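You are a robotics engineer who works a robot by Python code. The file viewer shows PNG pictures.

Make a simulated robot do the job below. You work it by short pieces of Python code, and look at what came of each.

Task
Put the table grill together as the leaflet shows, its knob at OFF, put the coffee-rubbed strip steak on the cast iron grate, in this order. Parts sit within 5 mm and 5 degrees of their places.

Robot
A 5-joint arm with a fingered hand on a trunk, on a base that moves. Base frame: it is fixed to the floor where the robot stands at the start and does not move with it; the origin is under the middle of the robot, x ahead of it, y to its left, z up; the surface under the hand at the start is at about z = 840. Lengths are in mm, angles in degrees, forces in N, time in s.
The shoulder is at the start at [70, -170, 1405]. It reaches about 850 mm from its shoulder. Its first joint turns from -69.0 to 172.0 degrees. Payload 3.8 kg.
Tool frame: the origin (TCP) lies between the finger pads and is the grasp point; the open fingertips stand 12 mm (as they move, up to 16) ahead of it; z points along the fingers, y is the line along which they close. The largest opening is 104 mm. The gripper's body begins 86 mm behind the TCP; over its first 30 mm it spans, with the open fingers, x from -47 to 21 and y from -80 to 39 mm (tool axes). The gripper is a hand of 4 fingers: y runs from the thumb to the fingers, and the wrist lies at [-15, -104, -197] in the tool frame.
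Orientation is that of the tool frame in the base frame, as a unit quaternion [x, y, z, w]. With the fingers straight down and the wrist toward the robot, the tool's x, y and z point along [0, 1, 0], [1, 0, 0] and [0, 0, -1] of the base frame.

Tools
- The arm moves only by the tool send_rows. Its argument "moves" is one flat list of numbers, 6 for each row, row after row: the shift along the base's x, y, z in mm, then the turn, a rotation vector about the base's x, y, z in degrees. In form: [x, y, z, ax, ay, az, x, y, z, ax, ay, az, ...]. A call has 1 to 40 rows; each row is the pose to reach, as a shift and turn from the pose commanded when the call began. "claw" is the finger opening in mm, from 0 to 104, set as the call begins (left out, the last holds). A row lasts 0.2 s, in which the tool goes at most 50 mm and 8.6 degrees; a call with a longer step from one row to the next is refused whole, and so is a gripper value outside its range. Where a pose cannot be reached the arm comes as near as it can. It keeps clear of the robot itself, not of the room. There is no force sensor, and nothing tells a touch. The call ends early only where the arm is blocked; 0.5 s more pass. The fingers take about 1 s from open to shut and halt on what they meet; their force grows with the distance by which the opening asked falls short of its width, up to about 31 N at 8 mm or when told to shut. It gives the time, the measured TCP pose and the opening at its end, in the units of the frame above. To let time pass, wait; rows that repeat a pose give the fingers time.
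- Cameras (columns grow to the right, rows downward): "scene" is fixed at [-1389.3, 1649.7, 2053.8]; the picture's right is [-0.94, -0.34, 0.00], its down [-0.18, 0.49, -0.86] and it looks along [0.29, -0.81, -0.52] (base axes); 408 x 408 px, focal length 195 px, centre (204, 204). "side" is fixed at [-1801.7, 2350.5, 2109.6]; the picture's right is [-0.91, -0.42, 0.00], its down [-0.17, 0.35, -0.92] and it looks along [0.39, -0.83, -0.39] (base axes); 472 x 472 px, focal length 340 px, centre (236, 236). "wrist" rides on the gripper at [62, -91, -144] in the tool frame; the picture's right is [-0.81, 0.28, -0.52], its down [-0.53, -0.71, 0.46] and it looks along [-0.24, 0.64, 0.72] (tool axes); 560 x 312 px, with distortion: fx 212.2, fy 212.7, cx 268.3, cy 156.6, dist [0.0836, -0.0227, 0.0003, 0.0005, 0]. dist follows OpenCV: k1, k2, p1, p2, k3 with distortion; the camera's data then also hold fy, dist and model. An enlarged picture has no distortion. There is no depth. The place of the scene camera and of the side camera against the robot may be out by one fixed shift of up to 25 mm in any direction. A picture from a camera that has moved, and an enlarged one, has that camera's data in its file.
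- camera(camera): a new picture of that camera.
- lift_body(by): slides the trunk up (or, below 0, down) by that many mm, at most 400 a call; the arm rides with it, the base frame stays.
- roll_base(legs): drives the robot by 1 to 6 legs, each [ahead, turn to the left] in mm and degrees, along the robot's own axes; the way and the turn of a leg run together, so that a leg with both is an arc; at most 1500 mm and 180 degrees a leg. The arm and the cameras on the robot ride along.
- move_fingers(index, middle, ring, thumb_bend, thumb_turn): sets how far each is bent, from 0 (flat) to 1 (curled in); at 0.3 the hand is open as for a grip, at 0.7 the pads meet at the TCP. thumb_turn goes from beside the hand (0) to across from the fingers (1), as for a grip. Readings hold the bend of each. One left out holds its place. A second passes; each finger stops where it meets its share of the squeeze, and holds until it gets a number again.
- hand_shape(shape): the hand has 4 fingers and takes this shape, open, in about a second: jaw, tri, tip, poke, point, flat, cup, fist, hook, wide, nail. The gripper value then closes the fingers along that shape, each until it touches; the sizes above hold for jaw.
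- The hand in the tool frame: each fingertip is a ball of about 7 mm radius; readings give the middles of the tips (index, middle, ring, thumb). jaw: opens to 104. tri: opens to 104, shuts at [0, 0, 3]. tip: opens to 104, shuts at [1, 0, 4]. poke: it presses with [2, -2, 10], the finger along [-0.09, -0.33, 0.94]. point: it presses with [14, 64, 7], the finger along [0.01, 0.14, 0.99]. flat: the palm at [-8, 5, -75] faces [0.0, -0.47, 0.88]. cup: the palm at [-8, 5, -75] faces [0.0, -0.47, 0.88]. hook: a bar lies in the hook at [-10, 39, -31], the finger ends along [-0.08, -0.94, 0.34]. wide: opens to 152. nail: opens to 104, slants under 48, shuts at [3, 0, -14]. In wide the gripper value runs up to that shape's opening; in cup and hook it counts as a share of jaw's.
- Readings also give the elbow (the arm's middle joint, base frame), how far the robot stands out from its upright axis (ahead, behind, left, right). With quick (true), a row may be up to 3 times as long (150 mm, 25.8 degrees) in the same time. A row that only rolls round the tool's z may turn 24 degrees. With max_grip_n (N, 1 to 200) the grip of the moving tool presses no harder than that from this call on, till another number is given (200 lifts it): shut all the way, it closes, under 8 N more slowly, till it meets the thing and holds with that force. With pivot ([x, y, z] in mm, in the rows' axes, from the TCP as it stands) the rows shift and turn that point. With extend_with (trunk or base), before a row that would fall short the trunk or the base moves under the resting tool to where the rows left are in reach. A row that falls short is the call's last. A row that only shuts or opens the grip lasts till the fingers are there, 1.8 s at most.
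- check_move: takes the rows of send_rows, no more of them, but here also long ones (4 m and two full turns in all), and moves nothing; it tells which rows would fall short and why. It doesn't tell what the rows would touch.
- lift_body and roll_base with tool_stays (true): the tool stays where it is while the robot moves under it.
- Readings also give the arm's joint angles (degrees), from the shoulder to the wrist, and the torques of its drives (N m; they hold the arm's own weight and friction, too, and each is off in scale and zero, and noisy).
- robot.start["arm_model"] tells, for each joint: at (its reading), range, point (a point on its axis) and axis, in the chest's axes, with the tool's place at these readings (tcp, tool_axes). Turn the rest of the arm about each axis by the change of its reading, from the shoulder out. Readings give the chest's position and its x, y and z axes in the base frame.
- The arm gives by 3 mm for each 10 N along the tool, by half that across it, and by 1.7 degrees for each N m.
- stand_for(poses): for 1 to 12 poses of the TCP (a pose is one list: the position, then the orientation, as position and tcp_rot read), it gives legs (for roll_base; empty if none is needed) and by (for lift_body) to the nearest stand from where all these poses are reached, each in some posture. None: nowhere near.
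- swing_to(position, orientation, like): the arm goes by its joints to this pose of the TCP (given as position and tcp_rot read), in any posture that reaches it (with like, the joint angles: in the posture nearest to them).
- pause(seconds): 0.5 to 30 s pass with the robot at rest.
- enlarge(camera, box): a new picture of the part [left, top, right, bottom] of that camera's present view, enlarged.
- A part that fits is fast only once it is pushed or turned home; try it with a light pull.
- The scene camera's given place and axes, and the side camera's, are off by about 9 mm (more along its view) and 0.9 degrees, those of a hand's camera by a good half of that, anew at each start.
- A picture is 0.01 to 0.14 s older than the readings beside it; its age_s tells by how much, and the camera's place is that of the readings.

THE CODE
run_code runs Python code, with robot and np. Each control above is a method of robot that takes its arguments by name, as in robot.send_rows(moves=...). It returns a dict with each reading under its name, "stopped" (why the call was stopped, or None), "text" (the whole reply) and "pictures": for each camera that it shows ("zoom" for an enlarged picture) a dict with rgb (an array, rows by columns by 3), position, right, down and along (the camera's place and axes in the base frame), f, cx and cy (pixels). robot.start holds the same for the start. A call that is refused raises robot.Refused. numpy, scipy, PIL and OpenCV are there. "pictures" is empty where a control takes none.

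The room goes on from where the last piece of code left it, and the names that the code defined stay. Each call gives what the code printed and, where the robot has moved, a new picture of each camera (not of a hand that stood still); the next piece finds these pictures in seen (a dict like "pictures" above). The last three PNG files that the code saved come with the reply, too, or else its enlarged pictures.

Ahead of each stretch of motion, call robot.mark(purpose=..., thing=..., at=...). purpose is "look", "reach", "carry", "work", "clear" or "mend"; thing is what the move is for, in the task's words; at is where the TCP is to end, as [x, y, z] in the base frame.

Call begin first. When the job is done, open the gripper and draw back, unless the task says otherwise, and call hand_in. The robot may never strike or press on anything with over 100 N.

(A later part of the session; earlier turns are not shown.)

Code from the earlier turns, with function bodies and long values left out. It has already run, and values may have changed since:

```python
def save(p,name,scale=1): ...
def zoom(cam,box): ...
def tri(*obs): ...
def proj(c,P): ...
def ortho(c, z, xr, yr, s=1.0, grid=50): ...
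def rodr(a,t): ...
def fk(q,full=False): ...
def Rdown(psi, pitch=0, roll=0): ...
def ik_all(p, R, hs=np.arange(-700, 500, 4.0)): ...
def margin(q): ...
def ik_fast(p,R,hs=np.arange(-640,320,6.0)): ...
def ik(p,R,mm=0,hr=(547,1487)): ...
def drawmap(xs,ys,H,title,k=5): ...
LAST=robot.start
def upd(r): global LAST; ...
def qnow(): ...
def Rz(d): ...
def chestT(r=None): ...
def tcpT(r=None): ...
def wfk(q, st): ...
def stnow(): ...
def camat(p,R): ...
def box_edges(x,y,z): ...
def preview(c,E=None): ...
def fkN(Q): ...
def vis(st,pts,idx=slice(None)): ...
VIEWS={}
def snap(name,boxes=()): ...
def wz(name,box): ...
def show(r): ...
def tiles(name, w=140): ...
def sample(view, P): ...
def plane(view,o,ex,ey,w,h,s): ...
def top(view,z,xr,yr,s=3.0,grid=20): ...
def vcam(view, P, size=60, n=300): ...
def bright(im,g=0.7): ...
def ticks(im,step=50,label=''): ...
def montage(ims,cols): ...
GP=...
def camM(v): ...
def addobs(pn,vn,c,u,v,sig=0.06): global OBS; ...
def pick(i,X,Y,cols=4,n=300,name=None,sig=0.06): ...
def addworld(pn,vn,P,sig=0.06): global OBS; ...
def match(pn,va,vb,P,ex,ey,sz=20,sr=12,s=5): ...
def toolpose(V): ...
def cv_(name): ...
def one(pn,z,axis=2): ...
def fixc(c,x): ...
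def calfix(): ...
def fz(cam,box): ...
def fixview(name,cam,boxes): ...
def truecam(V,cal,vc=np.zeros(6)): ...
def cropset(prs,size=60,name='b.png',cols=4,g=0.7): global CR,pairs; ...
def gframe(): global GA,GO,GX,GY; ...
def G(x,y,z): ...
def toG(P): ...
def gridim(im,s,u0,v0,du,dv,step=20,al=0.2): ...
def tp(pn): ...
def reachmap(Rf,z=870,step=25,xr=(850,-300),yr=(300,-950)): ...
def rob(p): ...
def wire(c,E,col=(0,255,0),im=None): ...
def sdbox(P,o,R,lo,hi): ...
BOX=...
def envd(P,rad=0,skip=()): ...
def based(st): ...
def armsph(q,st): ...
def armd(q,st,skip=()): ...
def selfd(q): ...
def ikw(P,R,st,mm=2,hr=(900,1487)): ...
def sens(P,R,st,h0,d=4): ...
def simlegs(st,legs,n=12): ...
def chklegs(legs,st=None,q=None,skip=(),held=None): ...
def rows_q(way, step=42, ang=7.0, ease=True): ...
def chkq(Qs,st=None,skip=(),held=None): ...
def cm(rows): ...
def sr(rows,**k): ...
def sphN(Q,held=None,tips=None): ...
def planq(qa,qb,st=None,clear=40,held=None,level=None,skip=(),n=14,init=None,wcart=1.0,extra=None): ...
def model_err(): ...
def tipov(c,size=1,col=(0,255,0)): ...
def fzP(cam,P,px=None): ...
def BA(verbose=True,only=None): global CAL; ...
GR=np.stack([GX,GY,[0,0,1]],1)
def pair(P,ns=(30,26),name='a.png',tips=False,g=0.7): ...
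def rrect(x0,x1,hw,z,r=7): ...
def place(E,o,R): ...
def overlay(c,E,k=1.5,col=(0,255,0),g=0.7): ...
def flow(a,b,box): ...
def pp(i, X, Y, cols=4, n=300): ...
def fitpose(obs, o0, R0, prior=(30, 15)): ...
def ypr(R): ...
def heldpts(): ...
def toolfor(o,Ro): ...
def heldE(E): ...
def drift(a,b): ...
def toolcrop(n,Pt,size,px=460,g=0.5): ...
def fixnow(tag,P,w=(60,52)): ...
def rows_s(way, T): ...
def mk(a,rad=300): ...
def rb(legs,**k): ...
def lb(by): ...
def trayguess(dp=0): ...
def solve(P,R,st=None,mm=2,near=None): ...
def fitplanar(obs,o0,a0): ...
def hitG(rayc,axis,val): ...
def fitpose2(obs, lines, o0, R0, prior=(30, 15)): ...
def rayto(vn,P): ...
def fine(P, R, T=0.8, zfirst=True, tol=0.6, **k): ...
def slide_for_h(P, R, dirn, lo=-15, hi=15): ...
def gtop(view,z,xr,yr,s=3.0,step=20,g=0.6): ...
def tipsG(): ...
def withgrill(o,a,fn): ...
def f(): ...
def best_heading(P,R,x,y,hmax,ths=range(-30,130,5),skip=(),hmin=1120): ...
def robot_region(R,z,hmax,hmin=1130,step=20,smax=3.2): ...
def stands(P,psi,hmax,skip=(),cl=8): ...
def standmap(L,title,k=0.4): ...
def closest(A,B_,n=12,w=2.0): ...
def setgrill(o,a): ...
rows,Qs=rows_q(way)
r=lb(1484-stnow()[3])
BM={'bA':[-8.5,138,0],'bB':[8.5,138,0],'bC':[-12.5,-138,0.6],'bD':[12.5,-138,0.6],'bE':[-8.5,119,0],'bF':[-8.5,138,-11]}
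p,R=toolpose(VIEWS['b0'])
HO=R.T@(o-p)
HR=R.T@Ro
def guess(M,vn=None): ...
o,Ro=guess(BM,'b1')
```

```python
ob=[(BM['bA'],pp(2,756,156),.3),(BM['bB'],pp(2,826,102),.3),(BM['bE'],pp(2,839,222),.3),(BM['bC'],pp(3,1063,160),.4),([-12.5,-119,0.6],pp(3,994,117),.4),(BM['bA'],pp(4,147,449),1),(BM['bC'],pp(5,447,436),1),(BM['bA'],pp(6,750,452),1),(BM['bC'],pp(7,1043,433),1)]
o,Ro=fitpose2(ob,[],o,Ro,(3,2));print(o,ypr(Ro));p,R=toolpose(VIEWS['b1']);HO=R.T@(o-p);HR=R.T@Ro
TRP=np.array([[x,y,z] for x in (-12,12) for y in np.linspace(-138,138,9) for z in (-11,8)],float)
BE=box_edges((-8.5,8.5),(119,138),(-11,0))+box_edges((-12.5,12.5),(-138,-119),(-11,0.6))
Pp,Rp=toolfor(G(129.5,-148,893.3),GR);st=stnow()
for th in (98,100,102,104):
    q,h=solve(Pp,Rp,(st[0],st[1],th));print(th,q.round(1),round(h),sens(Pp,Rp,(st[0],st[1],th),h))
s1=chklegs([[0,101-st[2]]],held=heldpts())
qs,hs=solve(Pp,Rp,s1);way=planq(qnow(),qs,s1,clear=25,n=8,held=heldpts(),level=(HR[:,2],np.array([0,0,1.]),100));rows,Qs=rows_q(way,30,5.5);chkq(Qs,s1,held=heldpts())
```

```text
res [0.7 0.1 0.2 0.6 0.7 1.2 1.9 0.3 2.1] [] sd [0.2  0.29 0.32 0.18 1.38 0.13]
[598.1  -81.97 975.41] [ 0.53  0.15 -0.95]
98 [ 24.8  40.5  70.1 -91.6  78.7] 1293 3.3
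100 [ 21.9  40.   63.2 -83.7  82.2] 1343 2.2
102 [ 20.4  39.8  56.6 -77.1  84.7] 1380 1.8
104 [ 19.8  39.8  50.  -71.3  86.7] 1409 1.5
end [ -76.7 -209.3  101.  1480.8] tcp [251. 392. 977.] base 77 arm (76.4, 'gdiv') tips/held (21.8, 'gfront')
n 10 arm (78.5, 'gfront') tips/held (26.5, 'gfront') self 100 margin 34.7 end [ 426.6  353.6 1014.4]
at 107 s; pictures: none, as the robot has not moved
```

```python
r=rb([[0,101-stnow()[2]]])
qs,hs=solve(Pp,Rp);way=planq(qnow(),qs,clear=25,n=8,held=heldpts(),level=(HR[:,2],np.array([0,0,1.]),100));rows,Qs=rows_q(way,30,5.5);chkq(Qs,held=heldpts())
if cm(rows):
    r=sr(rows);r=lb(Pp[2]+65-r['position'][2]);print(r['fingertips'])
snap('b2');tiles('b2');o,Ro=guess(BM,'b2');print(toG(o),ypr(GR.T@Ro));fixnow('l',[GP['bA'],GP['bC']])
cropset([('bA','b2'),('bC','b2'),('bA','Sl'),('bC','Sl'),('bA','Cl'),('bC','Cl')],50,'b.png',4)
save(gtop(cv_('b2'),940,(60,270),(-330,20),3.8,20,0.55),'a.png')
```

```text
{'stopped': None, 'time_s': 109.5, 'position': [256.1, 391.2, 978.2], 'width': 15.9, 'joint angles': [12.8, 27.6, 0.0, 77.3, 0.0, -65.0, 48.7], 'robot x, y, heading': [-78.0, -210.1, 100.7], 'chest position': [-76.5, -209.2, 1480.8], 'joint torques': [11.84, 6.59, 1.53, 5.54, -0.14, 0.49, 0.0]}
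n 10 arm (79.6, 'gfront') tips/held (27.7, 'gfront') self 100 margin 33.6 end [ 426.6  353.6 1020.5]
every row is in reach
fingertips at the last pose, as now bent (base frame): [[441.0, 363.0, 1017.0], [442.0, 345.0, 1018.0], [422.0, 328.0, 1086.0], [411.0, 354.0, 1018.0]]
{'stopped': None, 'time_s': 112.5, 'position': [427.5, 355.0, 1022.0], 'width': 15.9, 'joint angles': [21.2, 40.0, 0.0, 61.0, 0.0, -81.5, 83.1], 'robot x, y, heading': [-78.0, -210.1, 100.6], 'chest position': [-76.7, -208.9, 1480.8], 'joint torques': [11.13, 10.37, 1.5, 4.92, -0.11, -0.06, 0.03]}
{'stopped': None, 'time_s': 113.8, 'position': [428.0, 353.4, 960.3], 'width': 15.9, 'joint angles': [21.2, 40.0, 0.0, 61.1, 0.0, -81.5, 83.1], 'robot x, y, heading': [-78.0, -210.1, 100.6], 'chest position': [-76.4, -209.0, 1420.3], 'joint torques': [11.13, 9.81, 1.64, 4.51, -0.16, 0.07, 0.05]}
[[8.2, 16.0, 4.1], [-10.1, 15.9, 2.8], [-24.6, -5.6, -66.1], [-1.0, -14.9, 2.6]]
[ 131.16 -148.15  957.71] [ 0.02 -0.03 -0.16]
at 114 s; pictures: scene, wrist, side, b.png, a.png
```

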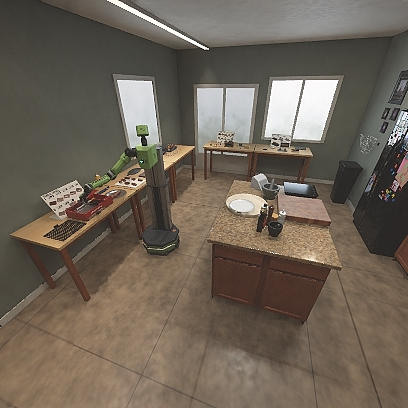

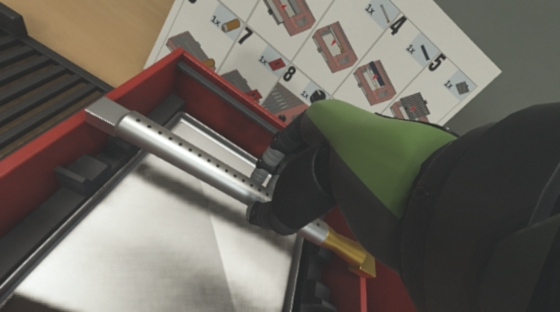

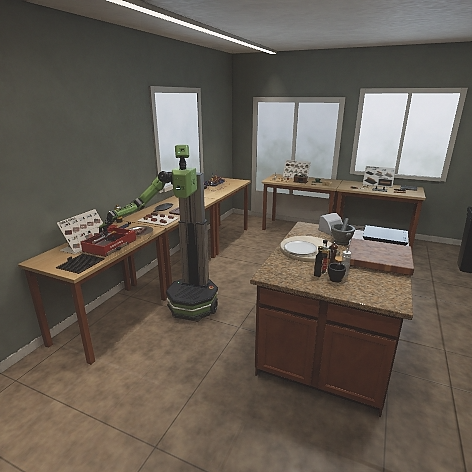

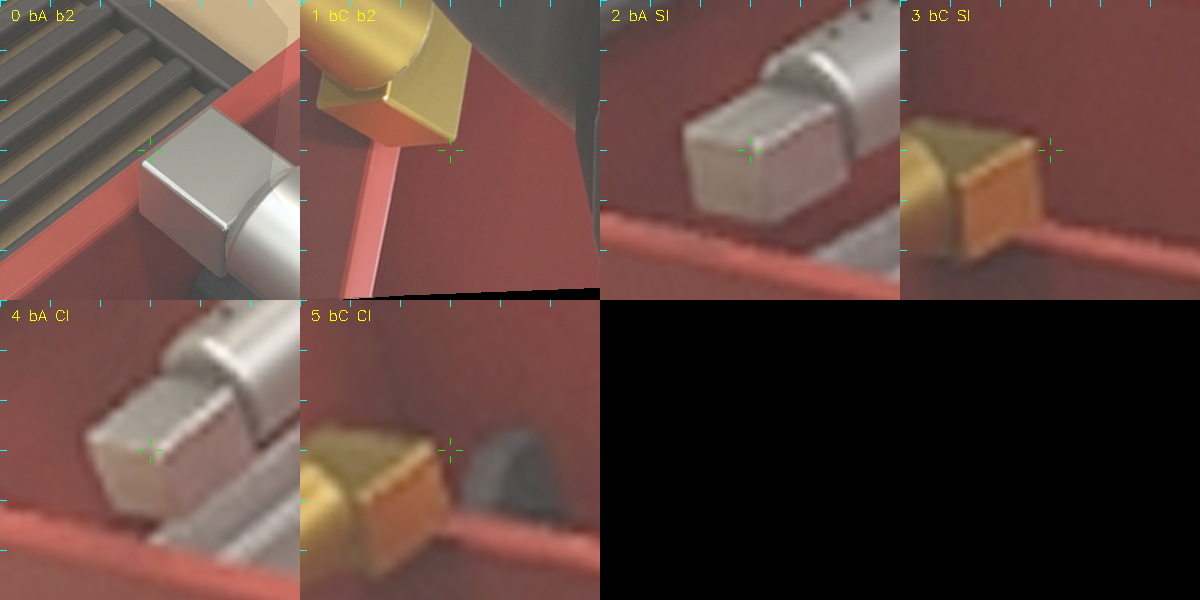

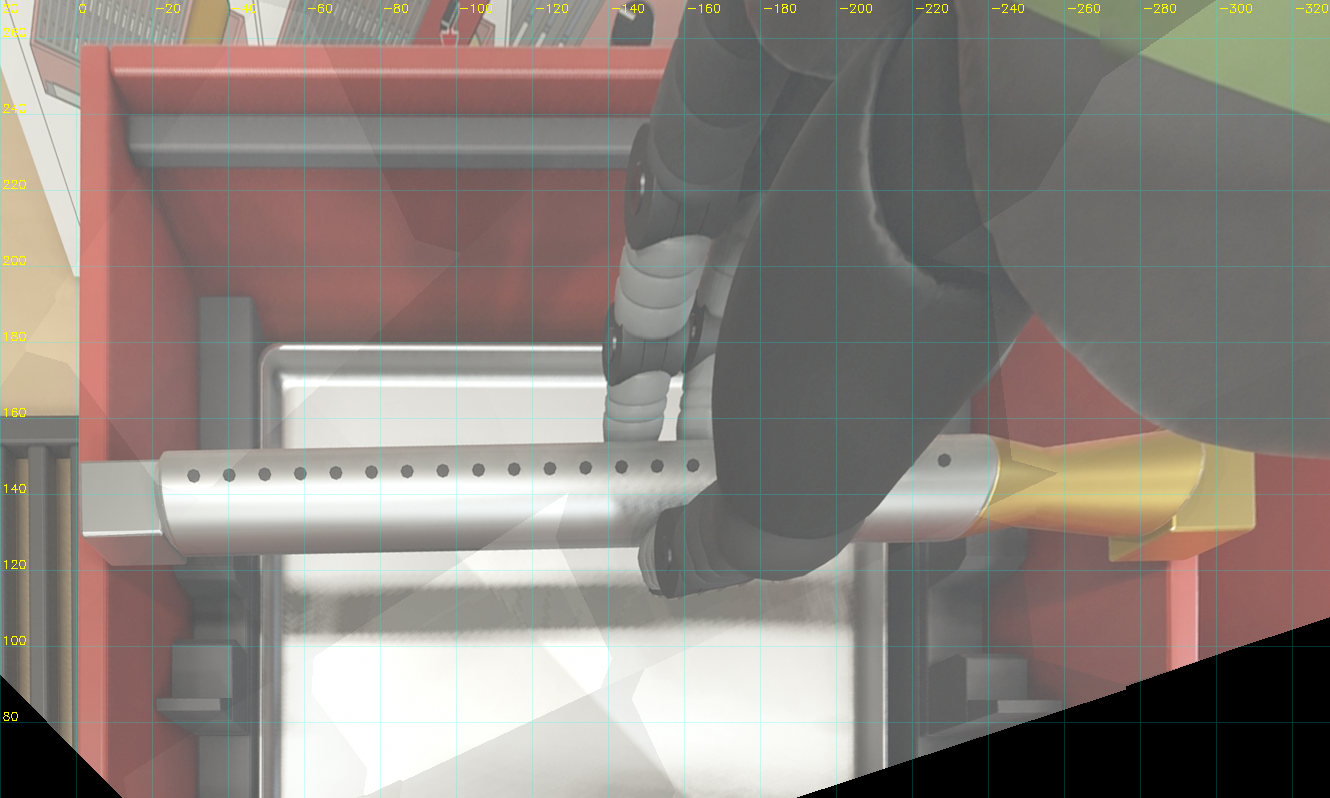

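```python
ob=[(BM['bA'],pp(0,143,161),.3),(BM['bB'],pp(0,212,107),.3),(BM['bE'],pp(0,227,227),.3),(BM['bC'],pp(1,456,140),.4),([-12.5,-119,0.6],pp(1,389,97),.4),(BM['bA'],pp(2,755,149),1),(BM['bC'],pp(3,1036,141),1),(BM['bA'],pp(4,157,456),1),(BM['bC'],pp(5,434,439),1)]
o,Ro=fitpose2(ob,[],o,Ro,(3,2));print(toG(o),ypr(GR.T@Ro),[toG(o+Ro@m).round(1) for m in ([0,138,-11],[0,-138,-11])])
p,R=toolpose(VIEWS['b2']);HO=R.T@(o-p);HR=R.T@Ro
save(np.hstack([gtop(cv_('b2'),899,(80,150),(-45,5),9,10,0.5),gtop(cv_('b2'),899,(80,150),(-300,-250),9,10,0.5)]),'a.png')
```

```text
res [0.4 0.3 0.1 0.9 0.5 1.5 0.9 0.4 1.1] [] sd [0.2  0.3  0.32 0.18 1.38 0.13]
[ 131.22 -148.21  957.63] [ 0.81  0.64 -0.57] [array([129.1, -10.3, 945.3]), array([ 133.1, -286.3,  948. ])]
at 114 s; pictures: a.png
```

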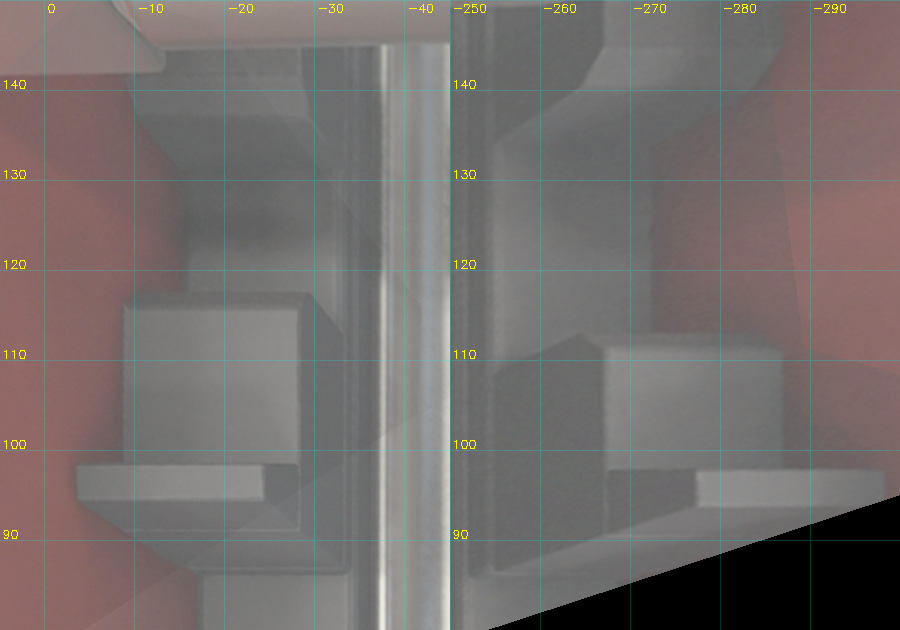

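```python
def nudge(P,R,T=0.8,ref=None):
    # arm only; the height is left to the trunk. ref: (p,R) best estimate of the present tool pose
    c,A=chestT();pm,Rm=fk(qnow());pm=A@pm+c;Rm=A@Rm
    p0,R0_=ref if ref is not None else tcpT()
    P2=pm+(P-p0);R2=R@R0_.T@Rm
    s=ik(A.T@(P2-c)+[0,0,c[2]],A.T@R2,1,(800,1700));q,h=min(s,key=lambda a:np.abs(a[0]-qnow()).sum())
    print('q',q.round(1),'tool z will change by',round(P[2]-p0[2]-(h-c[2]),1))
    return q,h-c[2]
Pp,Rp=toolfor(G(128.4,-148,893.3),GR@Rz(-0.12))
q,dh=nudge(Pp,Rp,ref=toolpose(VIEWS['b2']))
rows,Qs=rows_s([qnow(),q],0.8);print(rows[-1])
if rows[-1][2]>-4:
    r=sr(rows);snap('b3');tiles('b3');o,Ro=guess(BM,'b3');print(toG(o),ypr(GR.T@Ro))
    cropset([('bA','b3'),('bC','b3')],50,'b.png',4)
    save(np.hstack([gtop(cv_('b3'),z,(80,150),yr,6,10,0.5) for z in (940,899) for yr in ((-45,5),(-310,-260))]),'a.png')
```

```text
q [ 20.6  40.6  64.5 -84.4  84.4] tool z will change by 13.3
[-2.71  0.17 13.54  0.61 -0.63 -0.93]
{'stopped': None, 'time_s': 114.9, 'position': [425.8, 355.0, 973.8], 'width': 15.9, 'joint angles': [20.6, 40.6, 0.0, 64.5, 0.0, -84.3, 84.3], 'robot x, y, heading': [-78.0, -210.1, 100.6], 'chest position': [-76.4, -209.0, 1420.3], 'joint torques': [11.89, 10.56, 1.44, 4.41, -0.13, -0.08, -0.02]}
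[ 128.9  -146.7   971.81] [-0.03 -0.09  0.13]
at 115 s; pictures: scene, wrist, side, b.png, a.png
```

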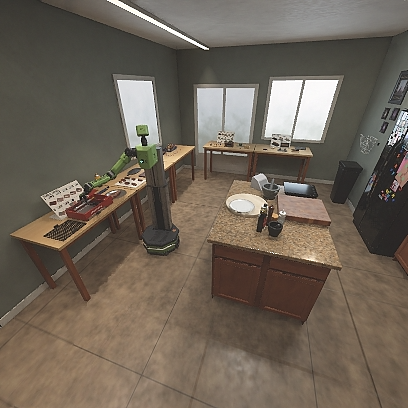

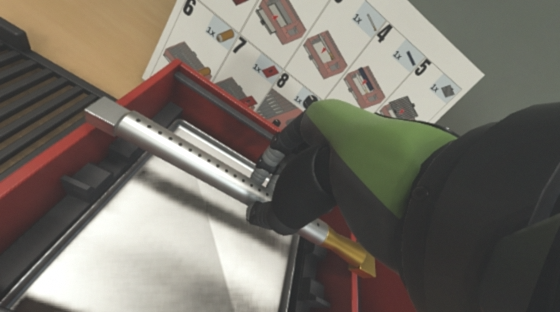

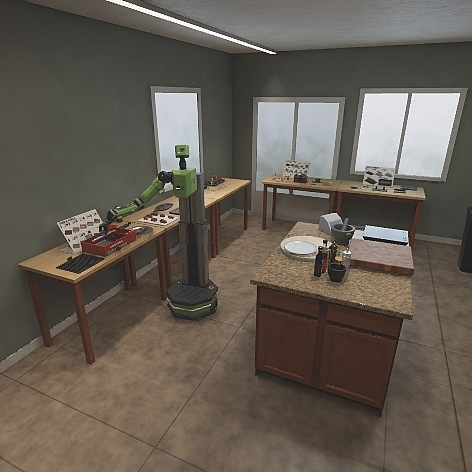

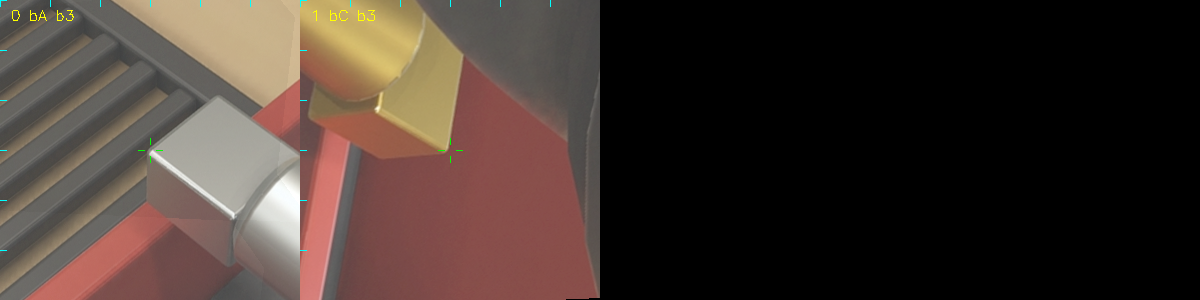

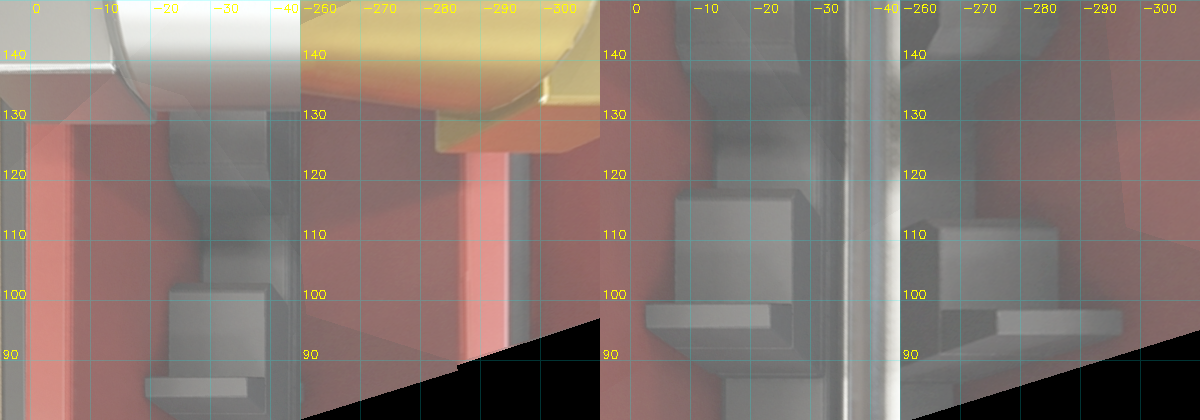

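```python
r=lb(913-971.8);print(r['fingertips'])
snap('b4');tiles('b4');o,Ro=guess(BM,'b4');print(toG(o),ypr(GR.T@Ro))
cropset([('bA','b4'),('bC','b4')],50,'b.png',4)
save(np.hstack([gtop(cv_('b4'),z,(80,170),yr,6,10,0.5) for z in (o[2],899) for yr in ((-45,5),(-300,-250))]),'a.png')
```

```text
{'stopped': None, 'time_s': 116.0, 'position': [425.2, 354.0, 914.6], 'width': 15.9, 'joint angles': [20.6, 40.6, 0.0, 64.7, 0.0, -84.6, 84.2], 'robot x, y, heading': [-78.0, -210.1, 100.6], 'chest position': [-75.9, -207.2, 1360.9], 'joint torques': [11.23, 11.15, 1.49, 4.96, -0.13, -0.05, 0.02]}
[[8.2, 16.0, 4.1], [-10.1, 15.9, 2.8], [-24.6, -5.6, -66.1], [-1.0, -14.9, 2.6]]
[ 128.76 -147.49  912.31] [-0.08 -0.13  0.08]
at 116 s; pictures: scene, wrist, side, b.png, a.png
```

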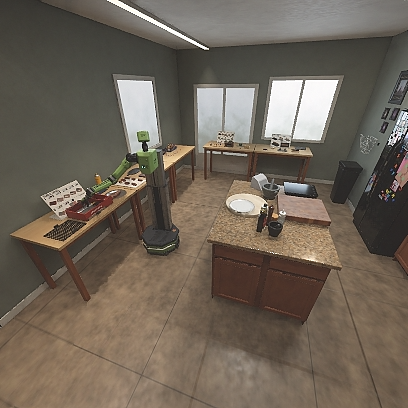

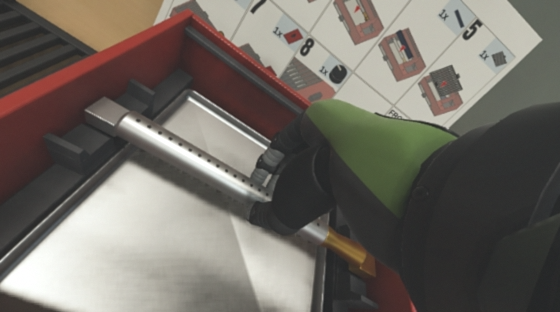

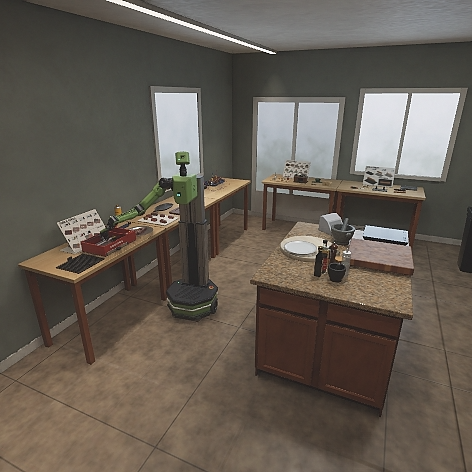

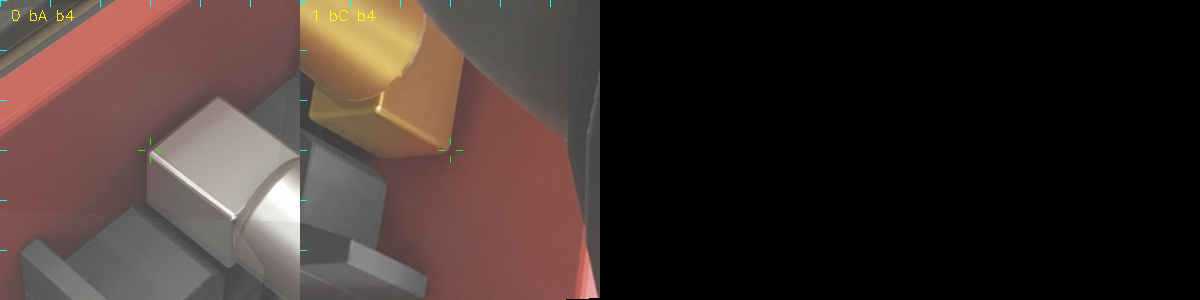

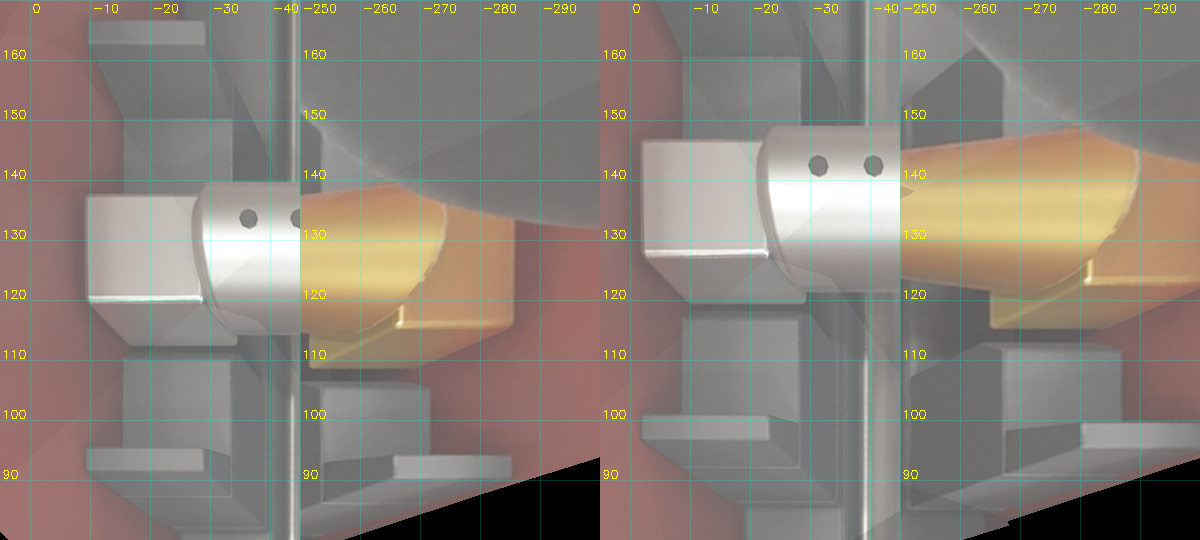

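```python
print(stnow(), qnow())
print(list(VIEWS.keys()))
print(BOX)
```

```text
[ -75.9  -207.2   100.63 1360.9 ] [ 20.6  40.6  64.7 -84.6  84.2]
['w0', 'zw', 'v1', 'v1a', 'v1b', 'v2', 'v3', 'S0', 'C0', 'v4', 'v5', 'v6', 't', 'g0', 'g1', 'S1', 'C1', 'g2', 'S2', 'C2', 'g3', 'g4', 'g5', 'S5', 'C5', 'g6', 'g7', 'S7', 'C7', 'g8', 'S8', 'C8', 'g9', 'S9', 'C9', 'Sa', 'Ca', 'ga', 'Sb', 'Cb', 'gb', 'Sc', 'Cc', 'gc', 'Sd', 'Cd', 'Se', 'Ce', 'ge', 'gf', 'gg', 'Sg', 'Cg', 'gh', 'Sh', 'Ch', 'Si', 'Ci', 'h1', 'h2', 'Sj', 'Cj', 'h3', 'h4', 'b0', 'b1', 'Sk', 'Ck', 'b2', 'Sl', 'Cl', 'b3', 'b4']
{'table': (array([230., 880.,   0.]), array([[ 1.  , -0.02,  0.  ],
       [ 0.02,  1.  ,  0.  ],
       [ 0.  ,  0.  ,  1.  ]]), [0, -3500, 735], [620, 0, 841.5]), 'wall': (array([230., 880.,   0.]), array([[ 1.  , -0.02,  0.  ],
       [ 0.02,  1.  ,  0.  ],
       [ 0.  ,  0.  ,  1.  ]]), [647, -4000, 0], [900, 3000, 3000]), 'leaflet': (array([580., 143., 842.]), array([[ 0.5 ,  0.  , -0.87],
       [ 0.  ,  1.  ,  0.  ],
       [ 0.87,  0.  ,  0.5 ]]), [0, 0, -3], [303, 424, 3]), 'can': (array([0., 0., 0.]), array([[1., 0., 0.],
       [0., 1., 0.],
       [0., 0., 1.]]), [773, -251, 840], [839, -185, 1035]), 'plate': (array([0., 0., 0.]), array([[1., 0., 0.],
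       [0., 1., 0.],
       [0., 0., 1.]]), [283, -205, 840], [550, 62, 862]), 'grate': (array([0., 0., 0.]), array([[1., 0., 0.],
       [0., 1., 0.],
       [0., 0., 1.]]), [266, 525, 840], [520, 812, 850]), 'lug1': (array([0., 0., 0.]), array([[1., 0., 0.],
       [0., 1., 0.],
       [0., 0., 1.]]), [268, 640, 840], [286, 692, 882]), 'lug2': (array([0., 0., 0.]), array([[1., 0., 0.],
       [0., 1., 0.],
       [0., 0., 1.]]), [498, 650, 840], [516, 702, 882]), 'island': (array([0., 0., 0.]), array([[1., 0., 0.],
       [0., 1., 0.],
       [0., 0., 1.]]), [-2100, -900, 0], [-990, 470, 1100]), 'steak': (array([0., 0., 0.]), array([[1., 0., 0.],
       [0., 1., 0.],
       [0., 0., 1.]]), [372, -160, 840], [460, 28, 885]), 'gfront': (array([292.46, 498.28,   0.  ]), array([[ 1.  , -0.04,  0.  ],
       [ 0.04,  1.  ,  0.  ],
       [ 0.  ,  0.  ,  1.  ]]), [0, -400, 840], [8, 0, 940]), 'grear': (array([292.46, 498.28,   0.  ]), array([[ 1.  , -0.04,  0.  ],
       [ 0.04,  1.  ,  0.  ],
       [ 0.  ,  0.  ,  1.  ]]), [251, -400, 840], [259, 0, 940]), 'gleft': (array([292.46, 498.28,   0.  ]), array([[ 1.  , -0.04,  0.  ],
       [ 0.04,  1.  ,  0.  ],
       [ 0.  ,  0.  ,  1.  ]]), [0, -8.5, 840], [259, 0, 940]), 'gright': (array([292.46, 498.28,   0.  ]), array([[ 1.  , -0.04,  0.  ],
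       [ 0.04,  1.  ,  0.  ],
       [ 0.  ,  0.  ,  1.  ]]), [0, -399, 840], [259, -391, 940]), 'gdiv': (array([292.46, 498.28,   0.  ]), array([[ 1.  , -0.04,  0.  ],
       [ 0.04,  1.  ,  0.  ],
       [ 0.  ,  0.  ,  1.  ]]), [0, -296, 840], [259, -287.7, 940]), 'gdeck': (array([292.46, 498.28,   0.  ]), array([[ 1.  , -0.04,  0.  ],
       [ 0.04,  1.  ,  0.  ],
       [ 0.  ,  0.  ,  1.  ]]), [0, -399, 840], [50, -287, 953]), 'gfloor': (array([292.46, 498.28,   0.  ]), array([[ 1.  , -0.04,  0.  ],
       [ 0.04,  1.  ,  0.  ],
       [ 0.  ,  0.  ,  1.  ]]), [0, -399, 840], [259, 0, 858])}
at 116 s; pictures: none, as the robot has not moved
```

```python
t0=LAST.get('torques') if 'torques' in LAST else None
print([k for k in LAST.keys()])
r=lb(-19.5)
c=snap('b5');tiles('b5');save(bright(c['rgb'],0.7),'a.png',2)
p,R=tcpT();print(toG(p+R@HO), ypr(R@HR) if 'ypr' in globals() else '')
```

```text
['stopped', 'text', 'time_s', 'position', 'tcp_rot', 'width', 'shape', 'bend', 'fingertips', 'joint angles', 'joint torques', 'elbow', 'trunk travel left (down, up)', 'robot x, y, heading', 'stands out', 'chest position', 'chest axes', 'pictures']
{'stopped': None, 'time_s': 116.9, 'position': [426.2, 355.0, 898.0], 'width': 15.9, 'joint angles': [20.7, 40.7, 0.0, 64.5, 0.0, -84.4, 84.2], 'robot x, y, heading': [-78.0, -210.1, 100.6], 'chest position': [-76.4, -208.5, 1341.9], 'joint torques': [9.96, 7.83, 1.43, 4.36, -0.14, 0.0, 0.05]}
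[ 129.41 -146.58  895.54] [ 2.09 -0.14  0.12]
at 117 s; pictures: scene, wrist, side, a.png
```

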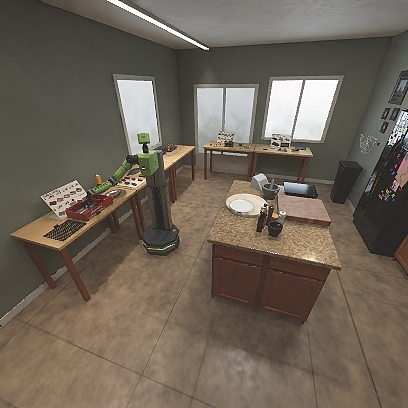

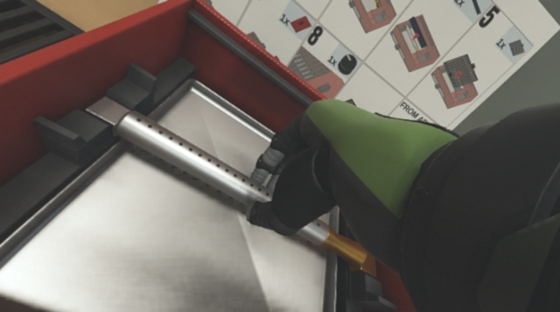

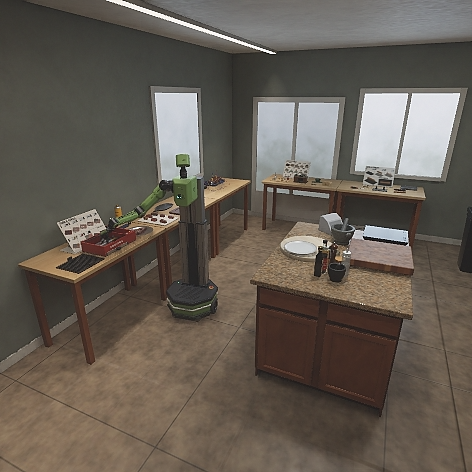

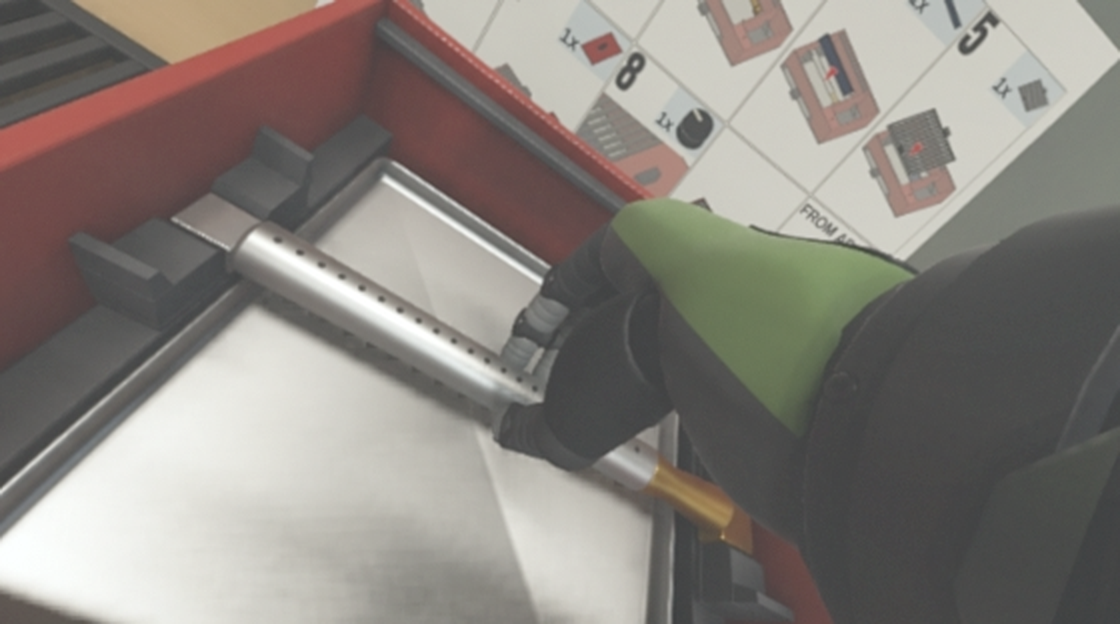

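```python
a=zoom('wrist',[30,50,170,170]);b=zoom('wrist',[290,210,420,312])
print(a['rgb'].shape,b['rgb'].shape)
save(bright(a['rgb'],0.6),'a.png',1.3);save(bright(b['rgb'],0.6),'b.png',1.3)
```

```text
(312, 560, 3) (312, 560, 3)
at 117 s; pictures: a.png, b.png
```

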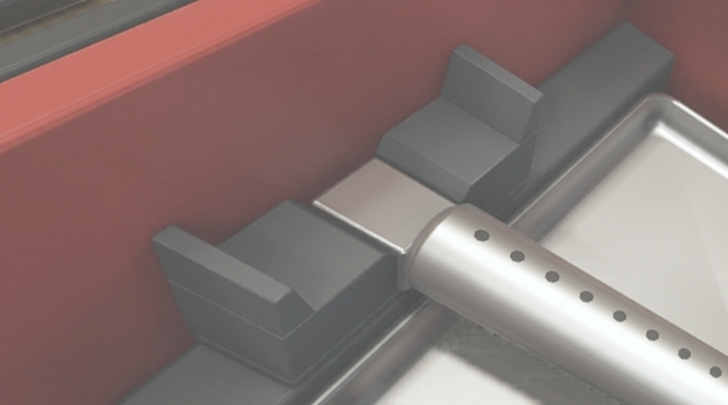

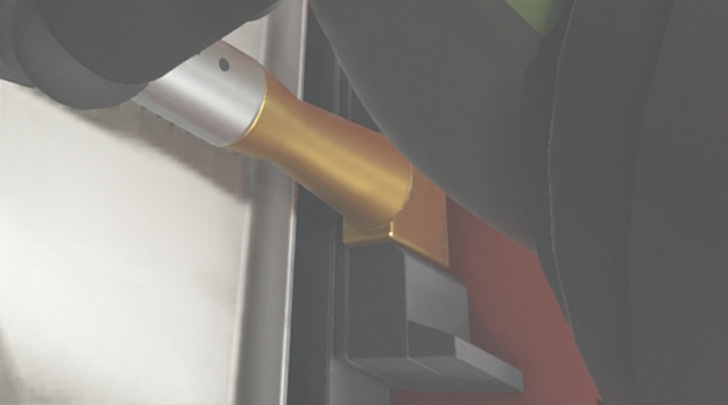

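```python
p,R=tcpT()
robot.mark(purpose='clear',thing='burner',at=[float(p[0]),float(p[1]),float(p[2]+141)])
sr([0]*6,claw=38,max_grip_n=200)
c=snap('b6');a=zoom('wrist',[30,50,170,170]);b=zoom('wrist',[290,210,420,312])
save(np.vstack([bright(a['rgb'],0.6),bright(b['rgb'],0.6)]),'a.png',1.3)
print(LAST['fingertips'],LAST['trunk travel left (down, up)'])
```

```text
{'stopped': None, 'time_s': 118.2, 'position': [424.8, 354.9, 895.5], 'width': 37.7, 'joint angles': [20.6, 40.6, 0.0, 64.4, 0.0, -84.3, 84.2], 'robot x, y, heading': [-78.0, -210.1, 100.6], 'chest position': [-76.3, -208.2, 1341.9], 'joint torques': [11.32, 9.98, 1.55, 4.19, -0.14, -0.08, -0.01]}
[[8.1, 25.9, 4.0], [-8.2, 25.5, 3.8], [-25.0, -8.3, -56.3], [-0.5, -26.2, 2.8]] [-794.0, 146.0]
at 118 s; pictures: scene, wrist, side, a.png
```

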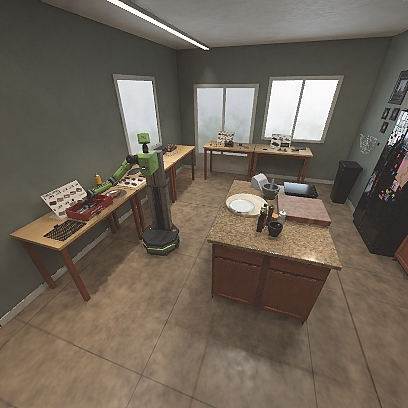

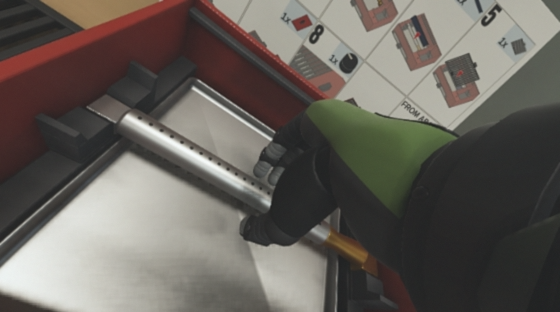

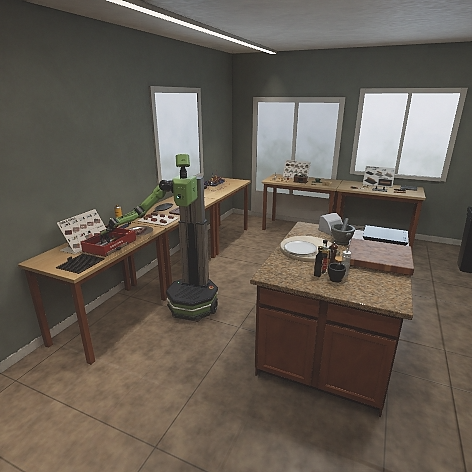

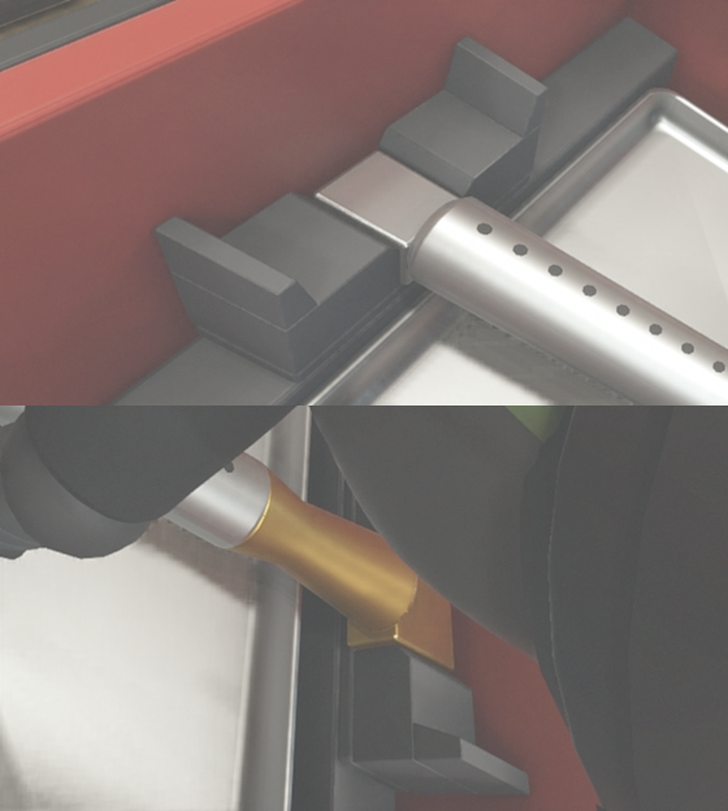

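```python
tiles('b6')
lb(141)
c=snap('b7');tiles('b7');save(bright(c['rgb'],0.7),'a.png',2)
```

```text
{'stopped': None, 'time_s': 120.4, 'position': [425.9, 354.1, 1036.4], 'width': 37.7, 'joint angles': [20.6, 40.7, 0.0, 64.7, 0.0, -84.5, 84.2], 'robot x, y, heading': [-78.0, -210.1, 100.6], 'chest position': [-76.1, -207.2, 1482.7], 'joint torques': [11.29, 10.04, 1.55, 4.56, -0.15, -0.17, -0.07]}
at 120 s; pictures: scene, wrist, side, a.png
```

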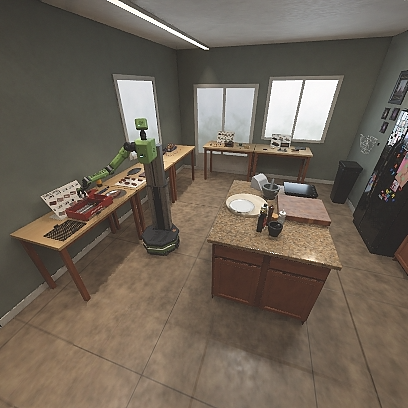

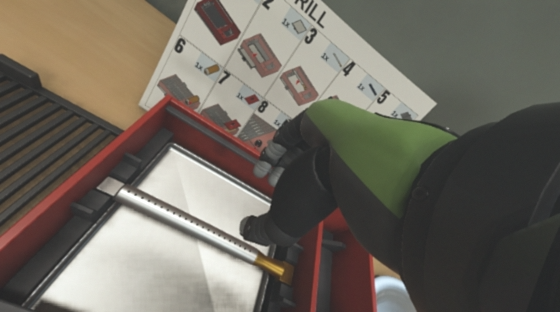

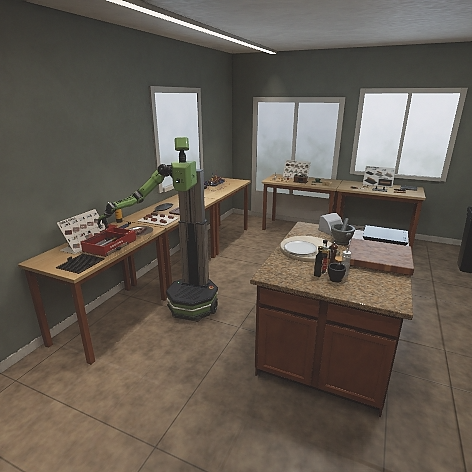

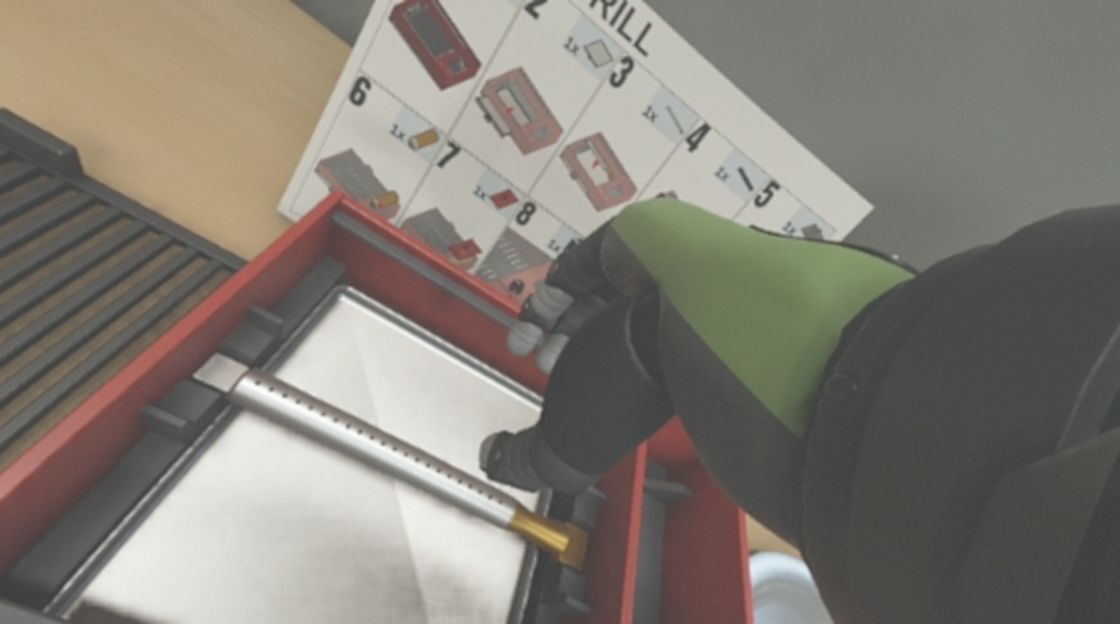

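```python
def leaf(view,u0,u1,v0,v1,s=4):
    # leaflet plane: u along -y from y=563, v down from the top
    o,A,lo,hi=BOX['leaflet']
    O=o+A@np.array([303-v0,424-u0,0]);return plane(view,O,-A[:,1],-A[:,0],u1-u0,v1-v0,s)
save(bright(leaf(cv_('h2'),0,424,0,303,3.2),0.9),'a.png')
v=cv_('b0');save(bright(top(v,845,(590,860),(-260,130),3.2),0.7),'b.png')
save(np.vstack([bright(VIEWS['b0']['rgb'],0.7),bright(VIEWS['h4']['rgb'],0.7)]),'c.png',2)
```

```text
at 120 s; pictures: a.png, b.png, c.png
```

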